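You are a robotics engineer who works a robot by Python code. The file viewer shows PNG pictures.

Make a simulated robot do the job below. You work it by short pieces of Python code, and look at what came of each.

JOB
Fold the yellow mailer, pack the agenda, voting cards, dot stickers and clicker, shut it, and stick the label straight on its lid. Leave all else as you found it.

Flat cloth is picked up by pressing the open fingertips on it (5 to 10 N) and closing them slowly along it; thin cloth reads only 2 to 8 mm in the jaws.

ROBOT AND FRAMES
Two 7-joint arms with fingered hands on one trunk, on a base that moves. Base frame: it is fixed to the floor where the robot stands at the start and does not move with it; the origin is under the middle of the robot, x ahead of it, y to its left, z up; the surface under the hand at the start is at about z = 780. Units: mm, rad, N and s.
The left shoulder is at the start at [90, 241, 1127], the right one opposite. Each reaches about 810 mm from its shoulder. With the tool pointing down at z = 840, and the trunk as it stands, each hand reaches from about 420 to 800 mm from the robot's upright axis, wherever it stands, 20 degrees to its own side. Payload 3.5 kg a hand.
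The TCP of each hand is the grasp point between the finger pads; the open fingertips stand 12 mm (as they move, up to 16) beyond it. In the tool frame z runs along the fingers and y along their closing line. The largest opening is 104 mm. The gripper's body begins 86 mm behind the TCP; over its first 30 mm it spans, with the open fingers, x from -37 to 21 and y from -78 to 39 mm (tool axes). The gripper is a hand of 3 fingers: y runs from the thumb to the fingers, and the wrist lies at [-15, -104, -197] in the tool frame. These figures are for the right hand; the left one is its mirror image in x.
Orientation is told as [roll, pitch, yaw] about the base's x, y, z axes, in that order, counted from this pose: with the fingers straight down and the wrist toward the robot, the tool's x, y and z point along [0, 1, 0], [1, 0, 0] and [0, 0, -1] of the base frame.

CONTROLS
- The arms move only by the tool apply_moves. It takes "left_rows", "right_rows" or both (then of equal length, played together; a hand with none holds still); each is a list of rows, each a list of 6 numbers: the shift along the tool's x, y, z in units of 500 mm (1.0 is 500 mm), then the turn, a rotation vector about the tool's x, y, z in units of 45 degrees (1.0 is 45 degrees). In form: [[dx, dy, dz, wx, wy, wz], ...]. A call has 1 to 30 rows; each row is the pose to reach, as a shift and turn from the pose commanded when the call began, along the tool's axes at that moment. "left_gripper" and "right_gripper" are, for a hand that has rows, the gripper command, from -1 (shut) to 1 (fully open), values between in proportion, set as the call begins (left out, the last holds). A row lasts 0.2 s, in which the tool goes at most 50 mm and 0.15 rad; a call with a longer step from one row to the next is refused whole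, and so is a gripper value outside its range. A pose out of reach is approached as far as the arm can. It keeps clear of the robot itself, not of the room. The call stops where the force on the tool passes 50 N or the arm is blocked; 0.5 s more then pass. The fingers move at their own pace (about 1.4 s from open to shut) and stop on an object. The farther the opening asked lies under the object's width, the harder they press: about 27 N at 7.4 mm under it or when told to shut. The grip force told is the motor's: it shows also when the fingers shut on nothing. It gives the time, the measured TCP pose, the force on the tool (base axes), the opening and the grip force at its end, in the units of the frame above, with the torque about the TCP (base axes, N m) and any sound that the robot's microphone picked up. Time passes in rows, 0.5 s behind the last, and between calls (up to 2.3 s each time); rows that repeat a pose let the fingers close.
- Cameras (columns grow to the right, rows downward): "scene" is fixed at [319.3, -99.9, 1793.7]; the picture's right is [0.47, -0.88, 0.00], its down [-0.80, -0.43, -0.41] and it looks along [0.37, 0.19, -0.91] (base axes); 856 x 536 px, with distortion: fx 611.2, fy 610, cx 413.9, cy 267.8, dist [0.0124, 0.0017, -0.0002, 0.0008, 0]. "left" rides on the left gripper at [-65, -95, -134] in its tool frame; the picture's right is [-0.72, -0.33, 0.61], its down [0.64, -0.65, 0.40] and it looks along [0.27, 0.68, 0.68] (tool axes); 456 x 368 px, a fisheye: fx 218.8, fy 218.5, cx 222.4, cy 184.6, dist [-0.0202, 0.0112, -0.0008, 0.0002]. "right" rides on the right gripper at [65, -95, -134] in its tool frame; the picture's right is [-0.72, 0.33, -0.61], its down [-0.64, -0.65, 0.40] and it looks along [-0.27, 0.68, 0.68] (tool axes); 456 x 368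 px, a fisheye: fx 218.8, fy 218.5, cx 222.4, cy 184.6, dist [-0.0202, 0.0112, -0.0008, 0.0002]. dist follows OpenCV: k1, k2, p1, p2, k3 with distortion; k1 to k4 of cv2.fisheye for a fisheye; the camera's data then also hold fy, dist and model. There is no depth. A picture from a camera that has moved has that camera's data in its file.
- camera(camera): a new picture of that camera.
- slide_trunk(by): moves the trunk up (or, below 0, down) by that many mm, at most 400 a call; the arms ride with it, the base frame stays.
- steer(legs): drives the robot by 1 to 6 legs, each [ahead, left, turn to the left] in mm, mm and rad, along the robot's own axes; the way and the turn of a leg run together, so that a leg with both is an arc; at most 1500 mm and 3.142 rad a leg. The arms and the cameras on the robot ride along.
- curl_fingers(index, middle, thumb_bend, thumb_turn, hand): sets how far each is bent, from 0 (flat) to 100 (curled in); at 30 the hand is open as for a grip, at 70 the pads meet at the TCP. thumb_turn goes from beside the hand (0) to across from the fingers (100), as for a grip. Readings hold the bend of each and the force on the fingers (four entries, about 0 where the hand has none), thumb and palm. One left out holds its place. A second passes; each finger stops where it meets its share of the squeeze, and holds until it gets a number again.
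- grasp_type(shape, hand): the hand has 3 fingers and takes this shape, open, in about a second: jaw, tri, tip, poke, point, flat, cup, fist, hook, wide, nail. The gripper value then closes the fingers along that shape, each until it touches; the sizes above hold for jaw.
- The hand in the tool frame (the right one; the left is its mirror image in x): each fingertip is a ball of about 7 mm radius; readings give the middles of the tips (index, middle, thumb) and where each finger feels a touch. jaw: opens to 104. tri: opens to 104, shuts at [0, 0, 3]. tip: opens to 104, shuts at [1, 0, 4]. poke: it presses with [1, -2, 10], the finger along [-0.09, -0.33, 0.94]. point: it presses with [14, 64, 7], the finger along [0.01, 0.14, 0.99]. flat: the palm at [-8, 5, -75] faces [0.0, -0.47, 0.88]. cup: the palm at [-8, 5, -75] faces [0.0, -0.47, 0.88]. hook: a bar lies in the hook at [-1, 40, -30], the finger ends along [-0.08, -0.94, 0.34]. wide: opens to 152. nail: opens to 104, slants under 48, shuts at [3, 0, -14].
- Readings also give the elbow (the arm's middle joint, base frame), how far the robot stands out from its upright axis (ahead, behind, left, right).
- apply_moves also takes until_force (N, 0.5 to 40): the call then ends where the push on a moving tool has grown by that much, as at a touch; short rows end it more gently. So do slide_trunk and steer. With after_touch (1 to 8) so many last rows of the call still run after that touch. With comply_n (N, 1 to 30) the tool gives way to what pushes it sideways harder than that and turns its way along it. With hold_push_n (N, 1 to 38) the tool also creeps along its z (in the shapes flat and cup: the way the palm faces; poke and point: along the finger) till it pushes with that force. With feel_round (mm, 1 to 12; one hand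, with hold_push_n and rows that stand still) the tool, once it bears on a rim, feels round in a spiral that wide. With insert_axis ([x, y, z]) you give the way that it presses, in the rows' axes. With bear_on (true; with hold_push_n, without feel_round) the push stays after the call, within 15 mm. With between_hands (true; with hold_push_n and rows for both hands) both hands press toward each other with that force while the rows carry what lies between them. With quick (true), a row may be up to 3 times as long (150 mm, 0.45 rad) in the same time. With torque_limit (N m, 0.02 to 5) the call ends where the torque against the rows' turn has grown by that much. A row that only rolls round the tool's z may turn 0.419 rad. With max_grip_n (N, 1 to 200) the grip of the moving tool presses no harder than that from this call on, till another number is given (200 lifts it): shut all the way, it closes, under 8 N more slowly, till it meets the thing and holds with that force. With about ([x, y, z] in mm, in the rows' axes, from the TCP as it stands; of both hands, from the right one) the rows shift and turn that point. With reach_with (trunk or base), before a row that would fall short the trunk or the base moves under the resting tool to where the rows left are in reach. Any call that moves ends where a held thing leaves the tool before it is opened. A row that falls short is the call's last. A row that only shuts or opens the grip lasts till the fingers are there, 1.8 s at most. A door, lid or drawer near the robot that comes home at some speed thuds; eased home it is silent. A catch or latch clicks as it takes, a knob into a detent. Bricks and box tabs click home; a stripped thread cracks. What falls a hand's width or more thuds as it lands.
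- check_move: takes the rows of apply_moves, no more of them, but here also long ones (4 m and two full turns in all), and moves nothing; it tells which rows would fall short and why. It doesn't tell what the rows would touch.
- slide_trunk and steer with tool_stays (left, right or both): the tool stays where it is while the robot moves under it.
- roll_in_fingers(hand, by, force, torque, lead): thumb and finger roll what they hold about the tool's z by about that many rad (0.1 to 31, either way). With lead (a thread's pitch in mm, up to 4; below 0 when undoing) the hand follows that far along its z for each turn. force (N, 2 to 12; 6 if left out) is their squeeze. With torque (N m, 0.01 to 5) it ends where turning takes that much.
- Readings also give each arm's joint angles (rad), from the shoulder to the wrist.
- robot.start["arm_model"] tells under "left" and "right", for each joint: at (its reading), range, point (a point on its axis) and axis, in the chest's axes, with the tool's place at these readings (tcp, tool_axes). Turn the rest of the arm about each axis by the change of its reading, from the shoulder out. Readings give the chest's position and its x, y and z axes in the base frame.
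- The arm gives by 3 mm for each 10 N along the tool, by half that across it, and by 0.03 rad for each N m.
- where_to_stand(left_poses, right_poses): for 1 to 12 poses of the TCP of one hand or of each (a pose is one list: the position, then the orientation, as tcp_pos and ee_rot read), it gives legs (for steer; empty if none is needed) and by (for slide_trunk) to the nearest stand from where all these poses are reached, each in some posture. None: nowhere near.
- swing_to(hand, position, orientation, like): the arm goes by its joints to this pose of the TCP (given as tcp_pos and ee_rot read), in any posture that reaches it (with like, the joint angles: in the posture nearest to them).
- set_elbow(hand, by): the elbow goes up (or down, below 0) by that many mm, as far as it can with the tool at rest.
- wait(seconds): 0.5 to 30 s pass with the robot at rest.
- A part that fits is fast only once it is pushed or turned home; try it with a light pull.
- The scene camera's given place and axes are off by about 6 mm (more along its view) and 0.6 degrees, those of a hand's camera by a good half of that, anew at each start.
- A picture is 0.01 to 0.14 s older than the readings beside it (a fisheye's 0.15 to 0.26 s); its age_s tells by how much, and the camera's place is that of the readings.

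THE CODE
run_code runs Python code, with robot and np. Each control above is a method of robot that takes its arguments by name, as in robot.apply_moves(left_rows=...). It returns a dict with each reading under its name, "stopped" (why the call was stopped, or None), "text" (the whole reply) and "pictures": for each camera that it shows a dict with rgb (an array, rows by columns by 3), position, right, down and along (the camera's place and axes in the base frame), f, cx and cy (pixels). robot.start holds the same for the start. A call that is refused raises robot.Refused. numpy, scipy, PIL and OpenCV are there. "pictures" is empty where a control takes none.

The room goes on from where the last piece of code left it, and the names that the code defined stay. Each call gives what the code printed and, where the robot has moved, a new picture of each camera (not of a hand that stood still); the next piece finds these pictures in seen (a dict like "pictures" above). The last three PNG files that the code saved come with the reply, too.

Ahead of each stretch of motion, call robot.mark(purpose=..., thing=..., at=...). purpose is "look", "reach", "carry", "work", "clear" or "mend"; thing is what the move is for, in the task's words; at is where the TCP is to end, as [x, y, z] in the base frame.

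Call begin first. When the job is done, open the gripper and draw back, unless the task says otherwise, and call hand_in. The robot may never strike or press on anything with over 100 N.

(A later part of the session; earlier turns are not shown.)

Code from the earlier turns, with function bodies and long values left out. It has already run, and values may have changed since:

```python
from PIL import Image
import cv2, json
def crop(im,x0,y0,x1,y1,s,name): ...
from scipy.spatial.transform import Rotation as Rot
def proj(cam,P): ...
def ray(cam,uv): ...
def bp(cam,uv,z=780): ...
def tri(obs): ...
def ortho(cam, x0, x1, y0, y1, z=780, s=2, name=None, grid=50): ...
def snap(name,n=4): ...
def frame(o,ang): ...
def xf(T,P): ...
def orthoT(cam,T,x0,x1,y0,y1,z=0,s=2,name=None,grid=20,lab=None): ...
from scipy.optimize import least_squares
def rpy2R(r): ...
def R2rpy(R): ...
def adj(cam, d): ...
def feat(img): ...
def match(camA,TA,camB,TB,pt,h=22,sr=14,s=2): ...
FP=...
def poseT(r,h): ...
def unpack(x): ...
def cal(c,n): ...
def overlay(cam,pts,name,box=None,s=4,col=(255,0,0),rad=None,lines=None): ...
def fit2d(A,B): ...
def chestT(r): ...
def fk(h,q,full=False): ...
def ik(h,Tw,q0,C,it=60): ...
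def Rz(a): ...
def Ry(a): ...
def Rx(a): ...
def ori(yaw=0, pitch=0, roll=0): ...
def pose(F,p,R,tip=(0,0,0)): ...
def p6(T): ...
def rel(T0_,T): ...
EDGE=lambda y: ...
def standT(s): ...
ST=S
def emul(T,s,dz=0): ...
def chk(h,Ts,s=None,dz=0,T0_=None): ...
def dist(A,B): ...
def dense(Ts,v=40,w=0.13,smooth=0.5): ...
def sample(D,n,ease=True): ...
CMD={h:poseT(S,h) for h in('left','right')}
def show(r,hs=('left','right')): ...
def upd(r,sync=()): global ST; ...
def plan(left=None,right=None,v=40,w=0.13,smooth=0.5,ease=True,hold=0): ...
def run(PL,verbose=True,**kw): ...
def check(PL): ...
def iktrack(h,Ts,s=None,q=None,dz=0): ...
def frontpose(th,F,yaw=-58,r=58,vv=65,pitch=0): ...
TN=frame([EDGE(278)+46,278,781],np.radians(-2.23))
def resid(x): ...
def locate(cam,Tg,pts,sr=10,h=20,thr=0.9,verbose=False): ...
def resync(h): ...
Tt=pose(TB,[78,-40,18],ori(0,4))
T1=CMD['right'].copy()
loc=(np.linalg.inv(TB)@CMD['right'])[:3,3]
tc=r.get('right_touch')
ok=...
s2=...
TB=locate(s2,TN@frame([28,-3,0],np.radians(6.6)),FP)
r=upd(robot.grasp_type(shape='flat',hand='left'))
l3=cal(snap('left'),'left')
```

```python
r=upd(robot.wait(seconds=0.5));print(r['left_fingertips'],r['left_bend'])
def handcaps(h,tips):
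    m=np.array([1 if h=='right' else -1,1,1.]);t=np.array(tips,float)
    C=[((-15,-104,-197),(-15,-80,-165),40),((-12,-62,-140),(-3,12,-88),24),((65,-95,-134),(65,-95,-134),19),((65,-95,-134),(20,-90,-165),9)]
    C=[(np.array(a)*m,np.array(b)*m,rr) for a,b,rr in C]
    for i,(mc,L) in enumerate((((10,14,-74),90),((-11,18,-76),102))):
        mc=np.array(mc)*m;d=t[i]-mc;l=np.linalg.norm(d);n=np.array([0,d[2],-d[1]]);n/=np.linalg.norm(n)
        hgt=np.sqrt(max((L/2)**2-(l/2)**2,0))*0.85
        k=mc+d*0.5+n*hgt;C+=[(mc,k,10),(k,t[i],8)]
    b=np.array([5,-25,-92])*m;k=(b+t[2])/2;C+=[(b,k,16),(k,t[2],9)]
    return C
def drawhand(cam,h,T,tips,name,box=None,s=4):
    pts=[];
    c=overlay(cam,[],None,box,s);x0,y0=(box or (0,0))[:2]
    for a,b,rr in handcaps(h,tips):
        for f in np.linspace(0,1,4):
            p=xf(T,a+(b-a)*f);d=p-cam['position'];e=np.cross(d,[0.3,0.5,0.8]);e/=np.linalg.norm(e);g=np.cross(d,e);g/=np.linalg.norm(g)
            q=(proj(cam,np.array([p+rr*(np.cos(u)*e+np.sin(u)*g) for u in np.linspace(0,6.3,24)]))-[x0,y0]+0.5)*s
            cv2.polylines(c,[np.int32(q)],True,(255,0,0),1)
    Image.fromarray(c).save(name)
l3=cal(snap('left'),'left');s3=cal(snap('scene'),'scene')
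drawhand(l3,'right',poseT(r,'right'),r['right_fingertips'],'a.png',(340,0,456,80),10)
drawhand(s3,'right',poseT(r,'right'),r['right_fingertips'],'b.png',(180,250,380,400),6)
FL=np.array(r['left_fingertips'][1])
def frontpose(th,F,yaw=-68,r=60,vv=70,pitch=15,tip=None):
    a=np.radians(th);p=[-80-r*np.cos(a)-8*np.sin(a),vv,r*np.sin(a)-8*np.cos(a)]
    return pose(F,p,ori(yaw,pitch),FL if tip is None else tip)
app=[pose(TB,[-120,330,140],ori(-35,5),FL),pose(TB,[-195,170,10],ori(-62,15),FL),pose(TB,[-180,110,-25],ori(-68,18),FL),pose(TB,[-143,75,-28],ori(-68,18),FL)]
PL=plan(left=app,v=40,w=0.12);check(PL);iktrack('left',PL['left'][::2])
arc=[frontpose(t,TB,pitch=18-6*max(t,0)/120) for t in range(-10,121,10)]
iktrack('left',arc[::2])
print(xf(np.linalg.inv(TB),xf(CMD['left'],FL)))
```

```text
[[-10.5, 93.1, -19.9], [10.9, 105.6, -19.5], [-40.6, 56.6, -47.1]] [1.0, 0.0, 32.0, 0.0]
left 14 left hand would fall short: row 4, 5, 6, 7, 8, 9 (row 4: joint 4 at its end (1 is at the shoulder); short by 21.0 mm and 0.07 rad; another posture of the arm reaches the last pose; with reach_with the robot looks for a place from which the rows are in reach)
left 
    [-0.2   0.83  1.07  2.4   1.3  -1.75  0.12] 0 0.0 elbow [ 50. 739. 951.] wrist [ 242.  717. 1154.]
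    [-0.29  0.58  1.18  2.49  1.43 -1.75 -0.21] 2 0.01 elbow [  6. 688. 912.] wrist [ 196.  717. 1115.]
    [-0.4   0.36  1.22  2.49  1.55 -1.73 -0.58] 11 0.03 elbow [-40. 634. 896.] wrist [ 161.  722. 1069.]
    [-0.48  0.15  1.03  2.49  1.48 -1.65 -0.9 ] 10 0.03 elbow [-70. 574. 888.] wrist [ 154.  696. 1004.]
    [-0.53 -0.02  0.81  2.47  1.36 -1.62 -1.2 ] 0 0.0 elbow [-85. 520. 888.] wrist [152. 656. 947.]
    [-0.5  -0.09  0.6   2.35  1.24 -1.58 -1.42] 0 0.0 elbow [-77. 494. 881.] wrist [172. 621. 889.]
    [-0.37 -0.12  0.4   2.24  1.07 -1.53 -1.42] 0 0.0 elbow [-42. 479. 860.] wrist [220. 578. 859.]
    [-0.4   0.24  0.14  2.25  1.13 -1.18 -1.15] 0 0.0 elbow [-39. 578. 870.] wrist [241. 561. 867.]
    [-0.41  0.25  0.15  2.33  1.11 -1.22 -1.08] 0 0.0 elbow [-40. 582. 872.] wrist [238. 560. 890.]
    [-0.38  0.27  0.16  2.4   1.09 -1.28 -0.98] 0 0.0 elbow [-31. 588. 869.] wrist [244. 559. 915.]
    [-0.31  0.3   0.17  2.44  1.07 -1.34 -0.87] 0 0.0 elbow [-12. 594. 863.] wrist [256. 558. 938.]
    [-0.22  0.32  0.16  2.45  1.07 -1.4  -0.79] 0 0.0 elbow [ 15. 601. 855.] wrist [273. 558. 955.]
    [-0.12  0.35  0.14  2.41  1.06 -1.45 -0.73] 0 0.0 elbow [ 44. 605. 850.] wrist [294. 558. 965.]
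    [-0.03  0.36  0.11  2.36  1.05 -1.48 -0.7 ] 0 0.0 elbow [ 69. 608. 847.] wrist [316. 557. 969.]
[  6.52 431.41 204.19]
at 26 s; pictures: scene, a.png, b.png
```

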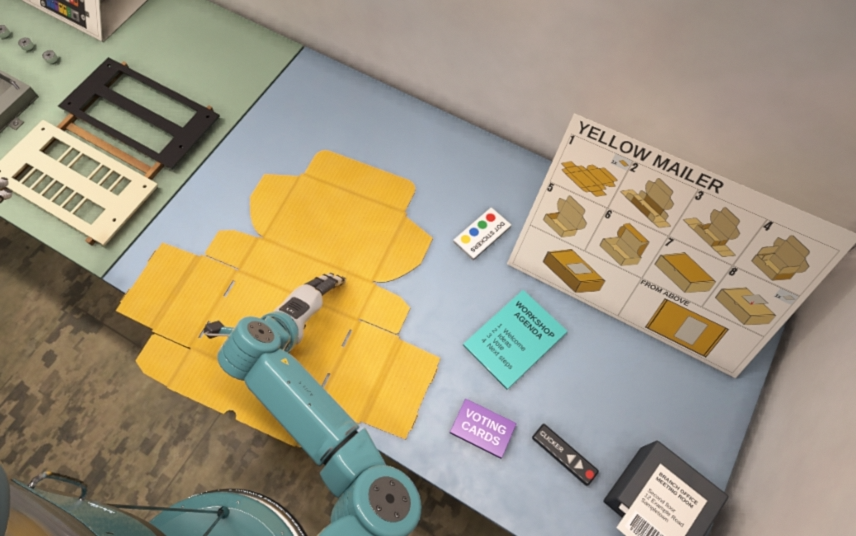

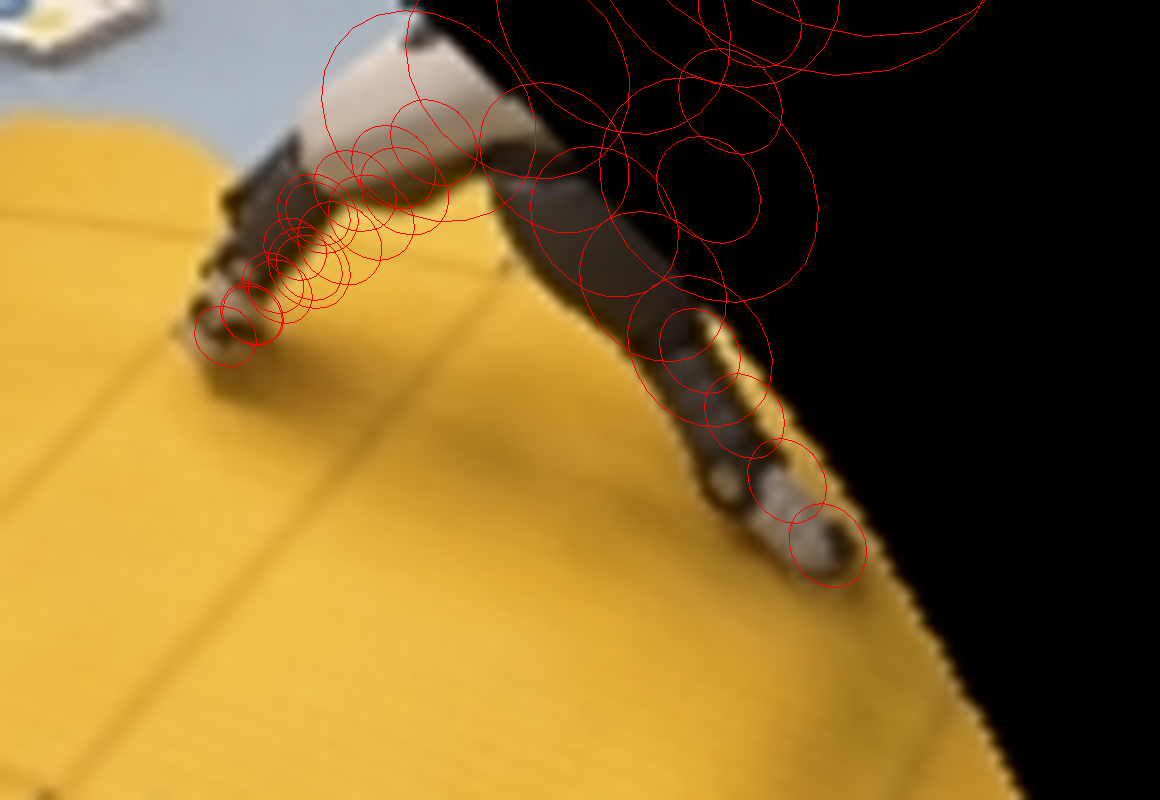

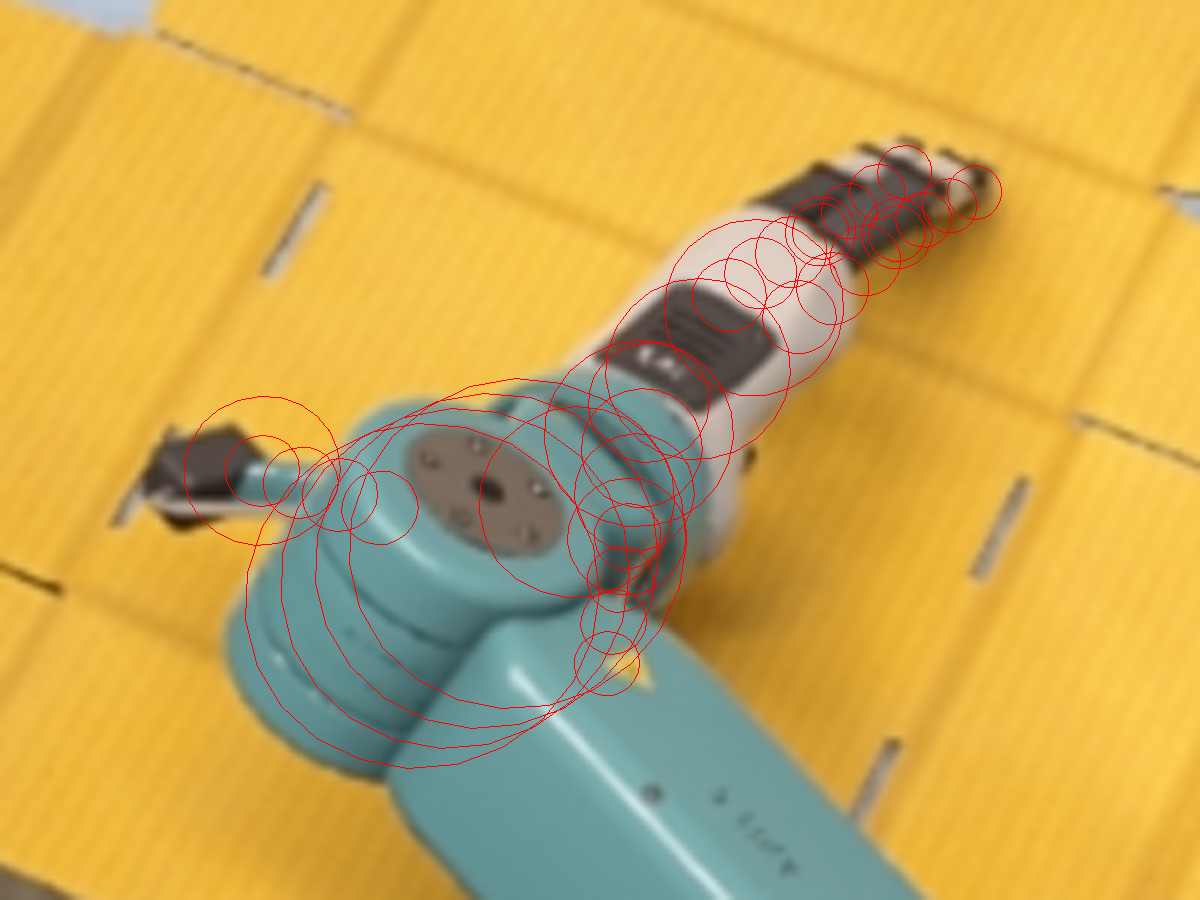

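```python
def hinge(p,ax,deg):
    Rm=Rot.from_rotvec(np.array(ax,float)*np.radians(deg)).as_matrix();T=np.eye(4);T[:3,:3]=Rm;T[:3,3]=np.array(p,float)-Rm@np.array(p,float);return T
def mir(poly,s): return [(a,b*s) for a,b in poly]
POLY={'base':[(-80,-124),(-80,124),(80,124),(80,-124)],
 'front':[(-80,-121),(-80,121),(-155,121),(-155,11),(-147,8),(-144,0),(-147,-8),(-155,-11),(-155,-121)],
 'back':[(80,-121),(80,121),(156,121),(156,-121)],
 'lid':[(156,-113),(156,113),(312,113),(312,-113)],
 'tuck':[(312,-108),(312,108),(362,108),(376,102),(382,88),(382,-88),(376,-102),(362,-108)]}
for n,s in(('L',1),('R',-1)):
    POLY['fear'+n]=mir([(-83,121),(-83,196),(-137,196),(-149,171),(-152,121)],s)
    POLY['bear'+n]=mir([(83,121),(83,196),(138,196),(150,171),(153,121)],s)
    POLY['out'+n]=mir([(-80,124),(-80,198),(81,198),(81,124)],s)
    POLY['top'+n]=mir([(-76,198),(-76,206),(77,206),(77,198)],s)
    POLY['in'+n]=mir([(-76,206),(-73.5,280),(-55,280),(-54,283),(-29,283),(-28,280),(29,280),(30,283),(55,283),(56,280),(74.5,280),(77,206)],s)
    POLY['wing'+n]=mir([(159,113),(161,124),(168,139),(180,152),(200,166),(224,179),(282,179),(305,113)],s)
ANG={k:0. for k in POLY}
def panelT(F,A):
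    T={'base':F}
    T['front']=F@hinge((-80,0,0),(0,1,0),A['front']);T['back']=F@hinge((80,0,0),(0,-1,0),A['back'])
    T['lid']=T['back']@hinge((156,0,0),(0,-1,0),A['lid']);T['tuck']=T['lid']@hinge((312,0,0),(0,-1,0),A['tuck'])
    for n,s in(('L',1),('R',-1)):
        T['fear'+n]=T['front']@hinge((0,121*s,0),(s,0,0),A['fear'+n]);T['bear'+n]=T['back']@hinge((0,121*s,0),(s,0,0),A['bear'+n])
        T['out'+n]=F@hinge((0,124*s,0),(s,0,0),A['out'+n]);T['top'+n]=T['out'+n]@hinge((0,198*s,0),(s,0,0),A['top'+n]);T['in'+n]=T['top'+n]@hinge((0,206*s,0),(s,0,0),A['in'+n])
        T['wing'+n]=T['lid']@hinge((0,113*s,0),(s,0,0),A['wing'+n])
    return T
def outlines(F,A,keys=None):
    T=panelT(F,A);return [xf(T[k],[(a,b,0) for a,b in POLY[k]+POLY[k][:1]]) for k in (keys or POLY)]
def AA(**kw): A=dict(ANG);A.update(kw);return A
def handcaps(h,tips):
    m=np.array([1 if h=='right' else -1,1,1.]);t=np.array(tips,float)
    C=[((-15,-104,-197),(-15,-104,-197),58,'wrist'),((-15,-90,-178),(-15,-74,-157),40,'wrist'),((-12,-58,-138),(-3,16,-92),24,'palm'),((68,-103,-142),(68,-103,-142),22,'cam'),((65,-100,-140),(20,-90,-165),9,'cam')]
    C=[(np.array(a)*m,np.array(b)*m,rr,n) for a,b,rr,n in C]
    for i,(mc,L,nm) in enumerate((((10,27,-80),90,'index'),((-11,31,-84),100,'middle'))):
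        mc=np.array(mc)*m;d=t[i]-mc;l=np.linalg.norm(d);n=np.array([0,d[2],-d[1]]);n/=np.linalg.norm(n)
        hgt=np.sqrt(max((L/2)**2-(l/2)**2,0))*0.85
        k=mc+d*0.5+n*hgt;C+=[(mc,k,10,nm+'1'),(k,t[i],7.5,nm)]
    b=np.array([5,-22,-95])*m;k=(b+t[2])/2;C+=[(b,k,16,'thumb1'),(k,t[2],8.5,'thumb')]
    return C
def spheres(h,tips):
    P=[];Rr=[];N=[]
    for a,b,rr,n in handcaps(h,tips):
        k=max(int(np.linalg.norm(b-a)/6),1)
        for f in np.linspace(0,1,k+1): P.append(a+(b-a)*f);Rr.append(rr);N.append(n)
    return np.array(P),np.array(Rr),N
def polydist(Q,poly):
    poly=np.array(poly,float);a=poly;b=np.roll(poly,-1,0);d=b-a;q=Q[:,None,:2]-a
    t=np.clip((q*d).sum(2)/(d*d).sum(1),0,1);e=np.linalg.norm(q-t[...,None]*d,axis=2).min(1)
    ins=(((a[:,1]>Q[:,None,1])!=(b[:,1]>Q[:,None,1]))&(Q[:,None,0]<a[:,0]+(Q[:,None,1]-a[:,1])*d[:,0]/np.where(d[:,1]==0,1e-9,d[:,1]))).sum(1)%2==1
    return np.hypot(np.where(ins,0,e),Q[:,2]+0.9)-0.9
def clear(h,T,tips,F,A,lim=12):
    P,Rr,N=spheres(h,tips);W=xf(T,P);out=[]
    for k,Tp in panelT(F,A).items():
        d=polydist(xf(np.linalg.inv(Tp),W),POLY[k])-Rr;i=d.argmin()
        if d[i]<lim: out.append('%s-%s %.0f'%(k,N[i],d[i]))
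    dx=np.maximum(EDGE(W[:,1])-W[:,0],0);dz=np.maximum(np.maximum(W[:,2]-780.5,755-W[:,2]),0);d=np.hypot(dx,dz)-Rr;i=d.argmin()
    if d[i]<lim: out.append('table-%s %.0f'%(N[i],d[i]))
    dd=np.linalg.norm(np.maximum(np.maximum(np.array([480,625,0])-W,W-np.array([850,950,812])),0),axis=1)-Rr;i=dd.argmin()
    if dd[i]<lim+10: out.append('FRAME-%s %.0f'%(N[i],dd[i]))
    return out
def hh(TL,tl_,TR,tr_):
    a,ra,na=spheres('left',tl_);b,rb,nb=spheres('right',tr_);d=np.linalg.norm(xf(TL,a)[:,None]-xf(TR,b)[None],axis=2)-ra[:,None]-rb[None];i,j=np.unravel_index(d.argmin(),d.shape);return na[i],nb[j],round(d[i,j])
tipsL=ST['left_fingertips']
app=[pose(TB,[-90,345,140],ori(-42,10),FL),pose(TB,[-175,200,30],ori(-72,18),FL),pose(TB,[-185,125,-18],ori(-72,18),FL),pose(TB,[-143,72,-28],ori(-68,18),FL)]
PL=plan(left=app,v=40,w=0.12);check(PL)
for T in PL['left']: print(clear('left',T,tipsL,TB,ANG,20))
for t in range(-10,131,10):
    T=frontpose(t,TB,pitch=18-6*max(t,0)/120);A=AA(front=max(t,0))
    print(t,clear('left',T,tipsL,TB,A),clear('right',poseT(ST,'right'),ST['right_fingertips'],TB,A,8),hh(T,tipsL,poseT(ST,'right'),ST['right_fingertips']))
```

```text
left 15 every row is in reach
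left 
[]
[]
[]
[]
[]
[]
[]
[]
[]
[]
[]
[]
['front-middle 18']
['front-middle 4', 'fearL-middle 7']
['front-middle1 -7', 'fearL-middle1 -1']
-10 ['front-middle -7', 'fearL-middle1 1'] ['base-thumb -2', 'back-middle -2', 'table-thumb -1'] ('middle', 'thumb', 130)
0 ['front-middle -8', 'fearL-middle1 11'] ['base-thumb -2', 'back-middle -2', 'table-thumb -1'] ('middle', 'thumb', 130)
10 ['front-middle -7', 'fearL-middle1 10'] ['base-thumb -2', 'back-middle -2', 'table-thumb -1'] ('middle', 'cam', 127)
20 ['front-middle -8', 'fearL-middle1 10'] ['base-thumb -2', 'back-middle -2', 'table-thumb -1'] ('middle', 'cam', 118)
30 ['front-middle -8', 'fearL-middle1 10'] ['base-thumb -2', 'back-middle -2', 'table-thumb -1'] ('middle', 'cam', 108)
40 ['front-middle -7', 'fearL-middle1 11'] ['base-thumb -2', 'back-middle -2', 'table-thumb -1'] ('middle', 'cam', 98)
50 ['front-middle -4', 'fearL-middle1 12'] ['base-thumb -2', 'back-middle -2', 'table-thumb -1'] ('middle', 'cam', 88)
60 ['front-middle -2'] ['base-thumb -2', 'back-middle -2', 'table-thumb -1'] ('middle', 'cam', 78)
70 ['front-middle -1'] ['base-thumb -2', 'back-middle -2', 'table-thumb -1'] ('middle', 'cam', 69)
80 ['front-middle -1'] ['base-thumb -2', 'back-middle -2', 'table-thumb -1'] ('middle', 'cam', 61)
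90 ['front-middle -1'] ['base-thumb -2', 'back-middle -2', 'table-thumb -1'] ('middle', 'cam', 54)
100 ['front-middle -1'] ['base-thumb -2', 'back-middle -2', 'table-thumb -1'] ('middle', 'cam', 50)
110 ['front-middle -1'] ['base-thumb -2', 'back-middle -2', 'table-thumb -1'] ('middle', 'cam', 49)
120 ['front-middle -1'] ['base-thumb -2', 'back-middle -2', 'table-thumb -1'] ('middle', 'cam', 50)
130 ['front-middle -1'] ['base-thumb -2', 'front-thumb1 8', 'back-middle -2', 'table-thumb -1'] ('middle', 'cam', 53)
at 26 s; pictures: scene
```

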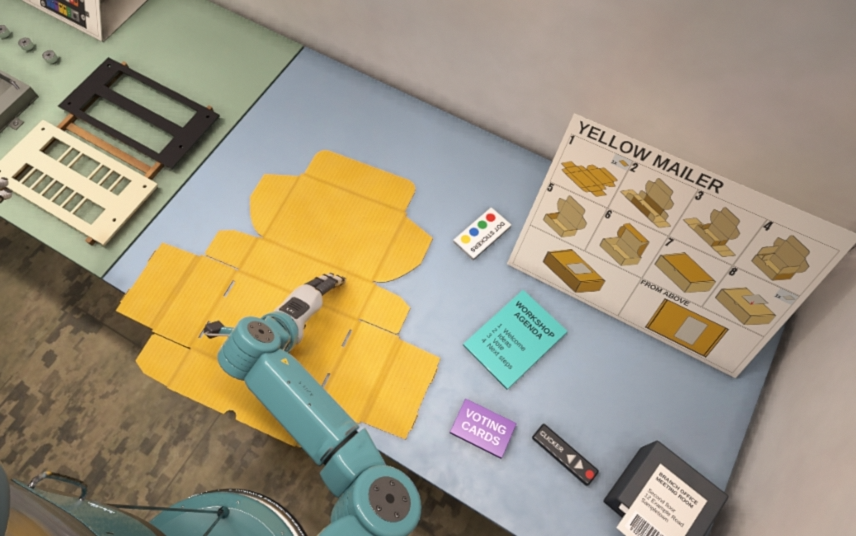

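```python
app=[pose(TB,[-90,345,140],ori(-42,10),FL),pose(TB,[-178,200,25],ori(-72,18),FL),pose(TB,[-187,120,-28],ori(-72,18),FL),pose(TB,[-143,65,-38],ori(-68,18),FL)]
robot.mark(purpose='reach',thing='front wall of the yellow mailer',at=[float(v) for v in app[-1][:3,3]])
r=run(plan(left=app,v=40,w=0.12))
fp=lambda t:frontpose(t,TB,vv=62,pitch=18-6*max(t,0)/120)
arc=[fp(t) for t in range(-10,106,5)]
robot.mark(purpose='work',thing='front wall of the yellow mailer',at=[float(v) for v in arc[-1][:3,3]])
r=run(plan(left=arc,v=11,smooth=0.3,hold=2));print(r.get('left_touch'),r['left_fingertips']);show(r,['right'])
def views(F,A,keys=None,box=(100,130,470,450),cams=('scene','right','left'),n=2):
    global V
    V={}
    for nm in cams:
        V[nm]=cal(snap(nm,n),nm)
        overlay(V[nm],[],nm[0]+'.png',box if nm=='scene' else None,3,col=(0,0,255),lines=outlines(F,A,keys))
views(TB,AA(front=105))
```

```text
t 29.4 stopped: None sound: []
  left [296.6 405.8 693.7] [ -0.11 -18.11 -63.14] F [-2.0, 0.8, 0.7] open 0.1 g 0.1 ff [0.0, 0.1, 0.1, 0.0, 0.1, 0.0] q [-0.4   0.22  0.11  2.19  1.12 -1.15 -1.21]
t 33.3 stopped: None sound: []
  left [361.6 412.7 801.3] [  0.17 -12.89 -64.  ] F [-2.5, 0.5, -0.8] open 0.1 g 0.2 ff [0.0, 3.4, 0.1, 0.1, 0.0, 0.0] q [-0.04  0.34  0.1   2.38  1.04 -1.49 -0.7 ]
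[None, [15.2, 117.1, -21.2], None] [[-10.5, 93.1, -19.9], [10.2, 108.6, -23.1], [-40.6, 56.6, -47.1]]
t 33.3 stopped: None sound: []
  right [544.6 234.7 777.5] [ 0.23 -3.67 -2.64] F [3.6, 0.6, 9.9] open 152.8 g 4.3 ff [0.1, 2.1, 0.0, 0.0, 7.2, 0.0] q [ 1.15  0.23 -1.35  1.65  0.29 -1.49  1.33]
at 33 s; pictures: scene, left, s.png, r.png, l.png
```

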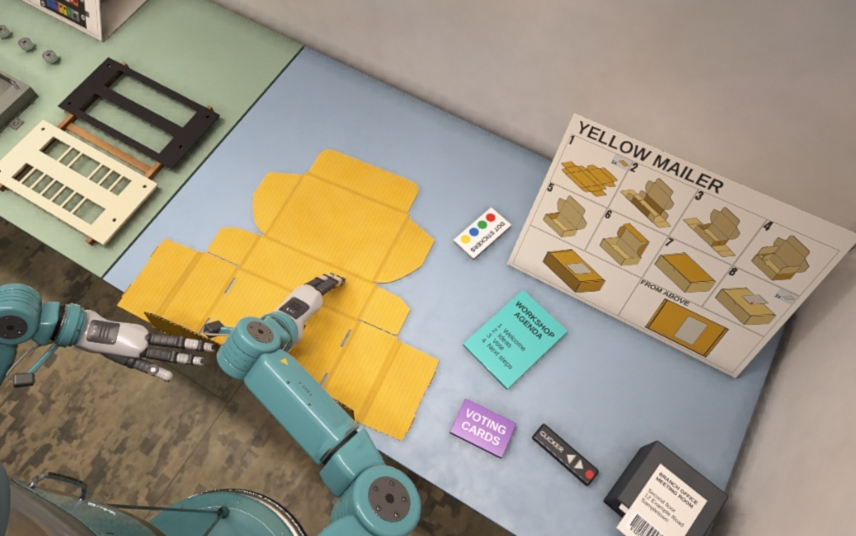

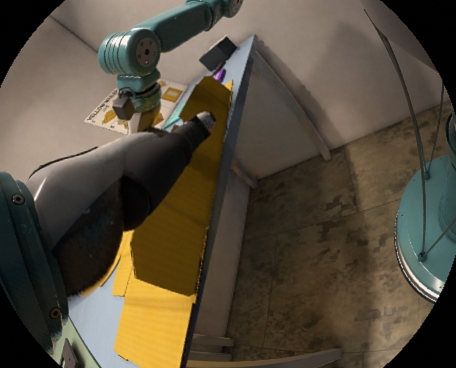

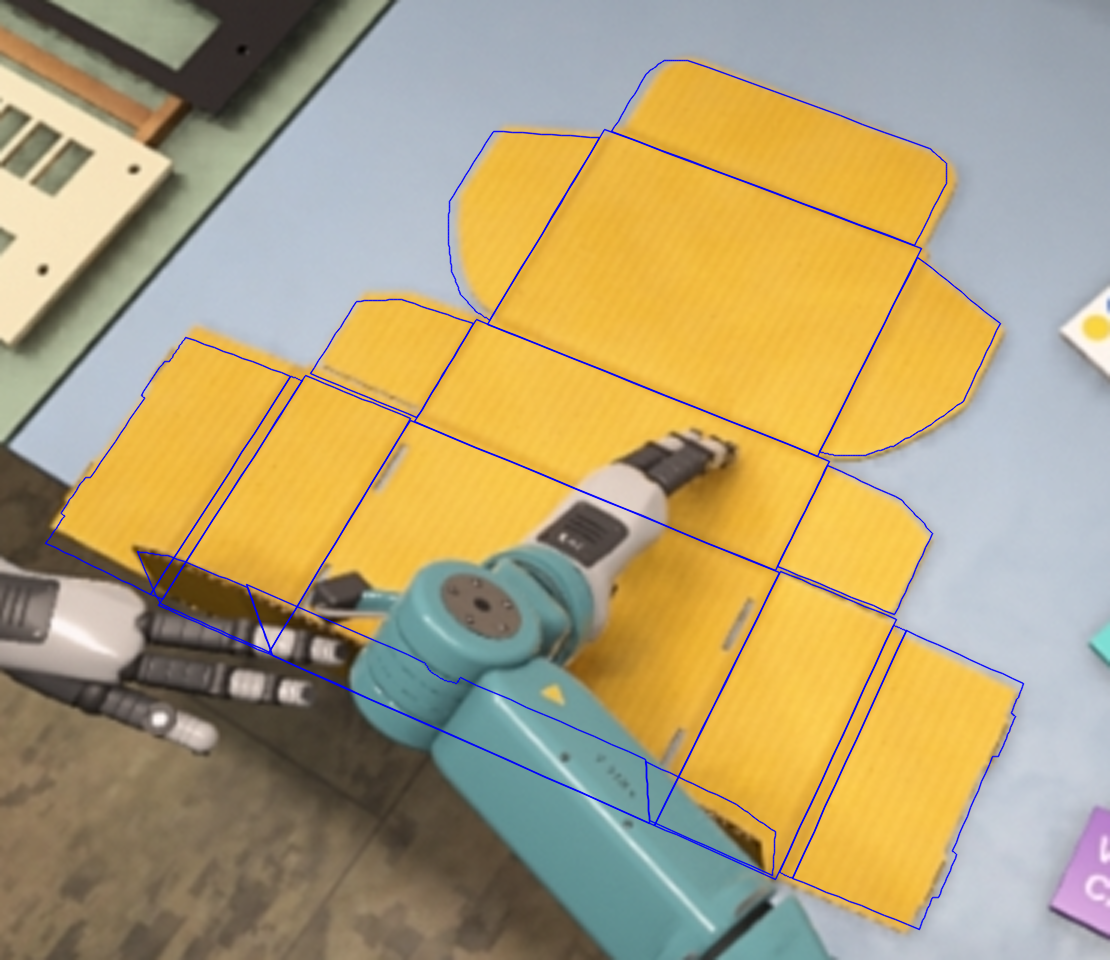

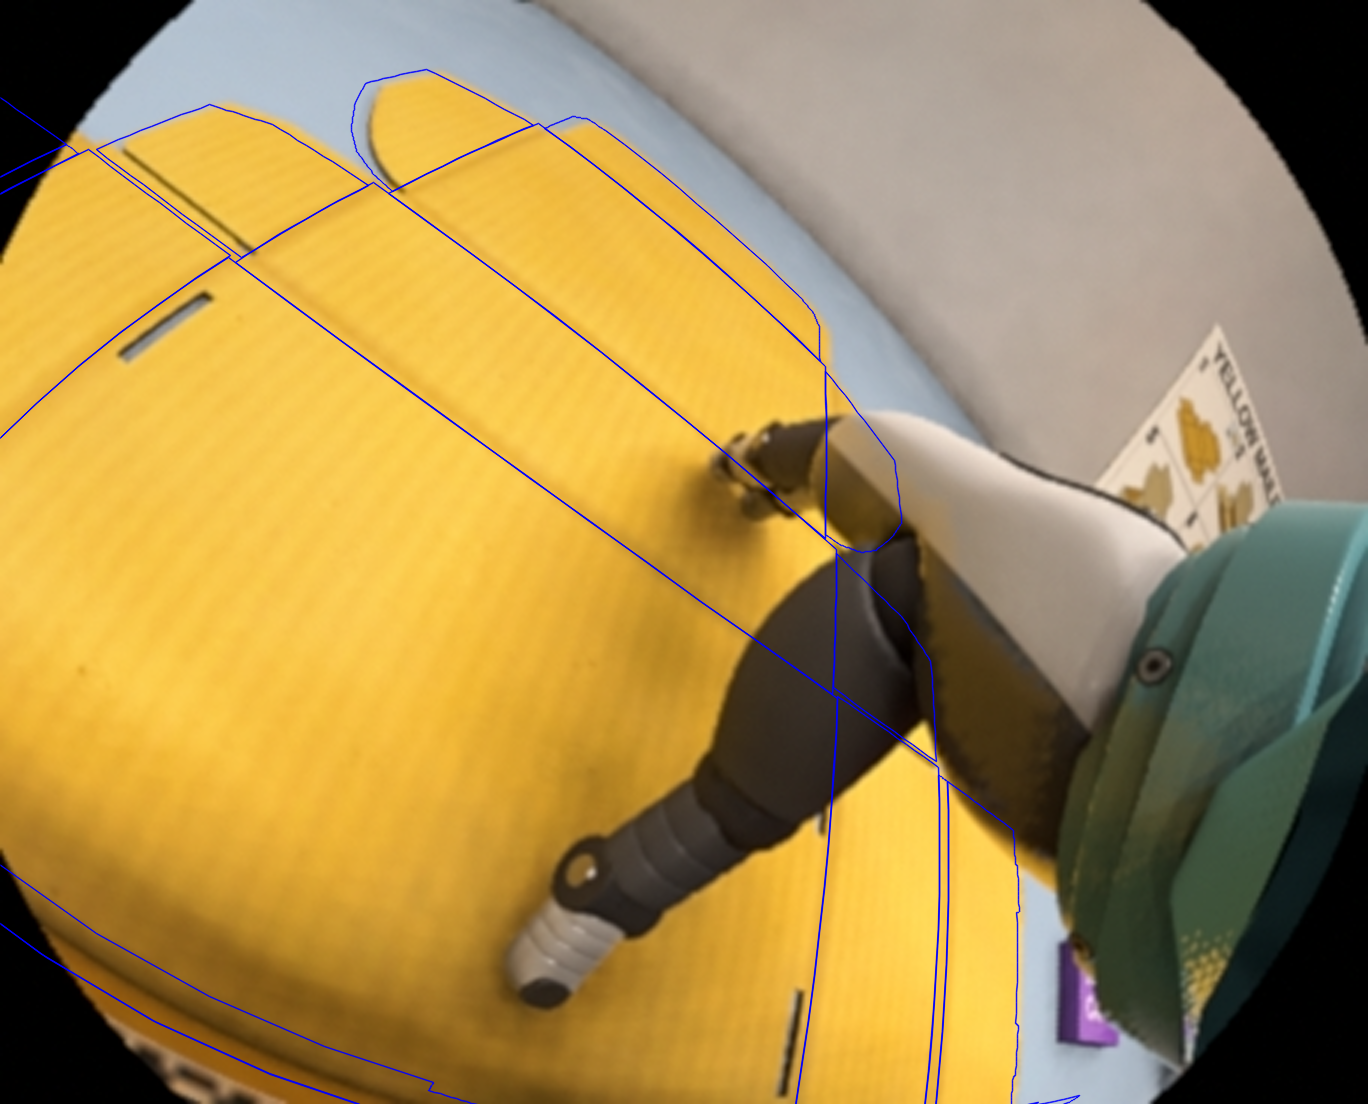

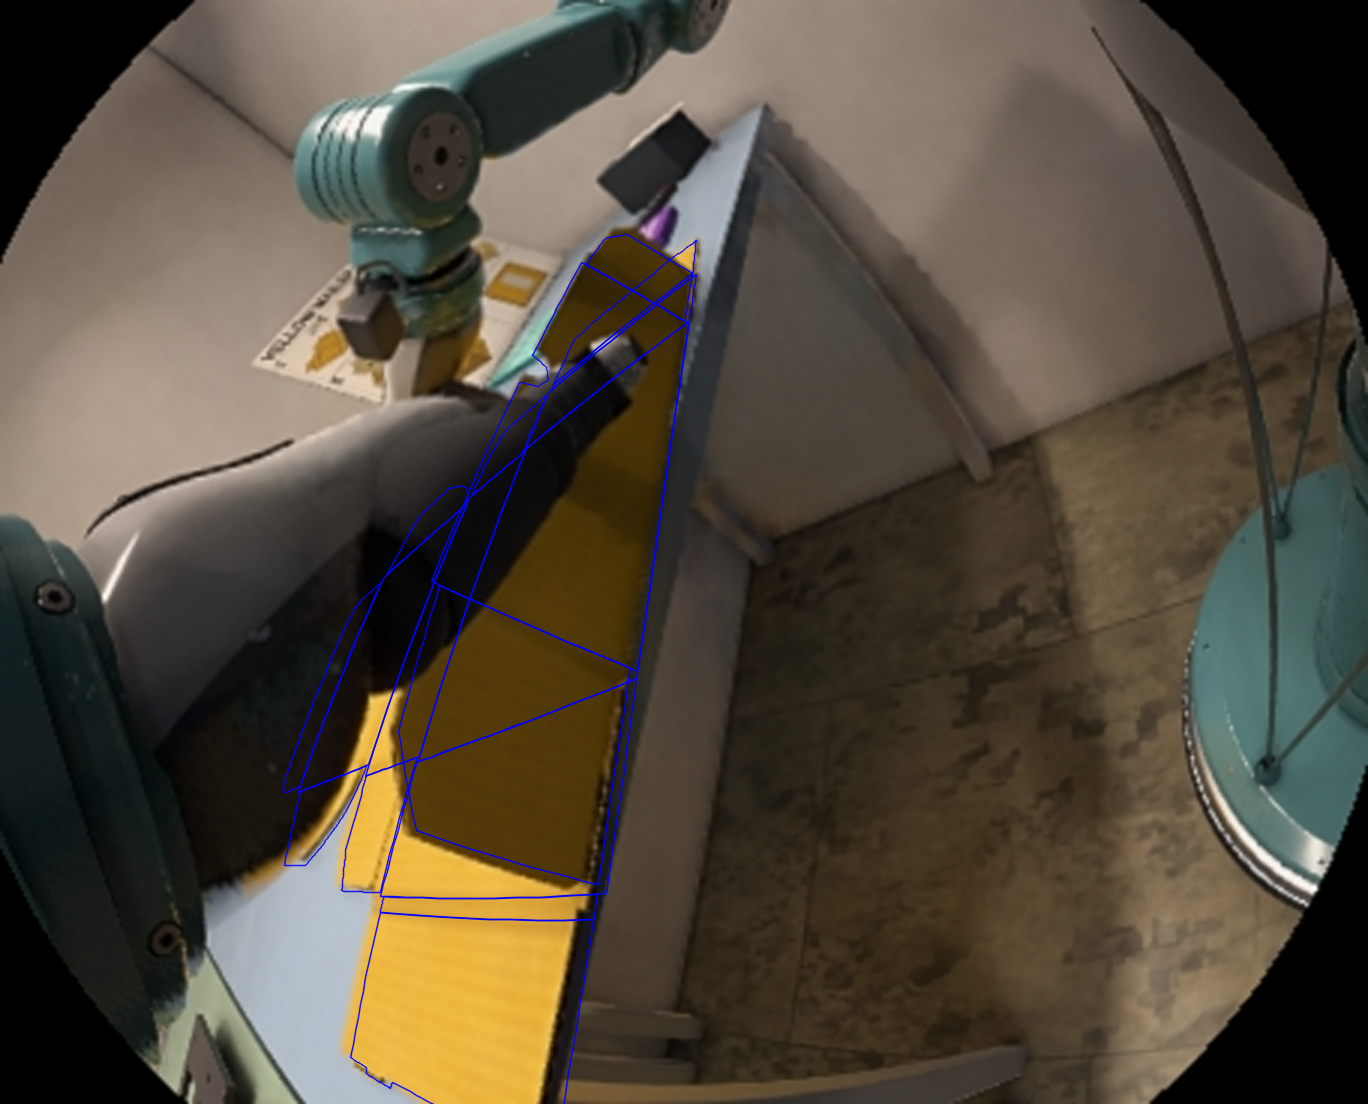

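```python
INNER={('base',0),('base',1),('base',2),('base',3)}
def edgepts(keys=None,step=9):
    E=[]
    for k in (keys or POLY):
        p=np.array(POLY[k],float)
        for i in range(len(p)):
            a,b=p[i],p[(i+1)%len(p)];L=np.linalg.norm(b-a)
            if L<9: continue
            n=max(int(L/step),1)
            for f in (np.arange(n)+0.5)/n: E.append((k,np.r_[a+(b-a)*f,0],np.r_[(b-a)/L,0]))
    return E
def mkF(x):
    T=np.eye(4);T[:3,:3]=Rot.from_euler('xyz',x[3:6],degrees=True).as_matrix();T[:3,3]=x[:3];return T
def visible(cam,W,T,own):
    c=np.asarray(cam['position']);vis=np.ones(len(W),bool)
    for k,Tp in T.items():
        Ti=np.linalg.inv(Tp);o=xf(Ti,c);Q=xf(Ti,W);d=Q-o
        t=-o[2]/np.where(np.abs(d[:,2])<1e-9,1e-9,d[:,2]);X=o+d*t[:,None];X[:,2]=-0.9
        hit=(t>0)&((1-t)*np.linalg.norm(d,axis=1)>4)&(polydist(X,POLY[k])<-0.89)&(own!=k)
        vis&=~hit
    return vis
def yel(img):
    f=img.astype(np.float32);return np.clip(((f[...,0]-f[...,2])/(f[...,0]+f[...,2]+12)-0.3)/0.15,0,1)*(f[...,0]>=f[...,1])*(f[...,1]>0.55*f[...,0])
from scipy.ndimage import map_coordinates
def fitbox(cams,F,A,free,pose_dof=(0,1,5),keys=None,ranges=(6,4,2.5,2),verbose=True):
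    x=np.r_[F[:3,3],Rot.from_matrix(F[:3,:3]).as_euler('xyz',degrees=True)];A=dict(A);E=edgepts(keys)
    own=np.array([e[0] for e in E]);PL_=np.array([e[1] for e in E]);DL=np.array([e[2] for e in E]);idx={k:np.where(own==k)[0] for k in set(own)}
    def world(x,A):
        T=panelT(mkF(x),A);W=np.zeros((len(E),3));W2=W.copy()
        for k,i in idx.items(): W[i]=xf(T[k],PL_[i]);W2[i]=xf(T[k],PL_[i]+DL[i])
        return W,W2,T
    pre=[(c,np.log(c['rgb'].astype(np.float32)+25),yel(c['rgb'])) for c in cams]
    p0=np.r_[x[list(pose_dof)],[A[k] for k in free]]
    def un(p):
        xx=x.copy();xx[list(pose_dof)]=p[:len(pose_dof)];AA_=dict(A);AA_.update(dict(zip(free,p[len(pose_dof):])));return xx,AA_
    p=p0.copy()
    for rg in ranges:
        W,W2,T=world(*un(p));M=[]
        for c,L,Y in pre:
            uv=proj(c,W);t=proj(c,W2)-uv;sc=np.linalg.norm(t,axis=1);t/=sc[:,None]+1e-9;nrm=np.c_[-t[:,1],t[:,0]]
            H,Wd=Y.shape;ok=visible(c,W,T,own)&(uv[:,0]>6)&(uv[:,0]<Wd-7)&(uv[:,1]>6)&(uv[:,1]<H-7)&((W-c['position'])@c['along']>10)
            if c['model']=='fisheye': ok&=np.hypot(uv[:,0]-c['cx'],uv[:,1]-c['cy'])<228
            R_=rg*(1.5 if c['model']=='fisheye' else 1);s=np.arange(-R_-1,R_+1.01,0.5);G=uv[:,None]+nrm[:,None]*s[None,:,None]
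            smp=lambda I,G:np.mean([map_coordinates(I,[G[...,1]+t[:,None,1]*o,G[...,0]+t[:,None,0]*o],order=1,mode='nearest') for o in(-1,0,1)],0)
            prof=np.stack([smp(L[...,j],G) for j in range(3)],-1);g=np.linalg.norm(prof[:,4:]-prof[:,:-4],axis=2);yy=smp(Y,G)
            g=g*(np.maximum(yy[:,4:],yy[:,:-4])>0.5);sc_=s[2:-2];j=(g*np.exp(-0.5*(sc_/R_)**2)).argmax(1);gm=g[np.arange(len(j)),j]
            jj=np.clip(j,1,len(sc_)-2);a_,b_,c_=[g[np.arange(len(j)),jj+o] for o in(-1,0,1)];off=sc_[jj]+0.5*np.clip(0.5*(a_-c_)/np.minimum(a_-2*b_+c_,-1e-6),-1,1)
            ok&=(gm>0.22)&(j==jj);i=np.where(ok)[0];M.append((c,i,uv[i]+nrm[i]*off[i,None],nrm[i],0.6 if c['model']!='fisheye' else 1.2))
        def rs(p):
            W=world(*un(p))[0];return np.concatenate([((proj(c,W[i])-q)*n).sum(1)/sg for c,i,q,n,sg in M]+[(p-p0)/15])
        so=least_squares(rs,p,loss='cauchy',diff_step=None);p=so.x
    xx,A2=un(p)
    if verbose:
        cov=np.linalg.inv(so.jac.T@so.jac);sd=np.sqrt(np.diag(cov))[len(pose_dof):]
        print('fit',xx.round(1),{k:(round(A2[k],1),round(float(s_),1)) for k,s_ in zip(free,sd)},'n',[len(m[1]) for m in M],'med',np.median(np.abs(so.fun)).round(2))
    return mkF(xx),A2
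TB,A1=fitbox(list(V.values()),TB,AA(front=102),['front','fearL','fearR'])
back=[fp(t) for t in range(100,64,-5)]
robot.mark(purpose='work',thing='front wall of the yellow mailer',at=[float(v) for v in back[-1][:3,3]])
r=run(plan(left=back,v=11,smooth=0.3,hold=1));print(r.get('left_touch'))
views(TB,AA(front=80))
```

```text
fit [497.  276.6 781.5   0.    0.    3.3] {'front': (np.float64(98.6), 0.3), 'fearL': (np.float64(0.3), 0.4), 'fearR': (np.float64(2.0), 0.5)} n [276, 179, 202] med 0.67
t 35.1 stopped: None sound: []
  left [327.6 415.7 785.6] [  0.11 -14.84 -64.97] F [-0.8, -0.2, -0.9] open 0.1 g 0.1 ff [0.1, 1.4, 0.0, 0.0, 0.0, 0.0] q [-0.2   0.32  0.15  2.42  1.09 -1.42 -0.82]
[None, [17.6, 96.9, -34.5], None]
at 35 s; pictures: scene, left, s.png, r.png, l.png
```

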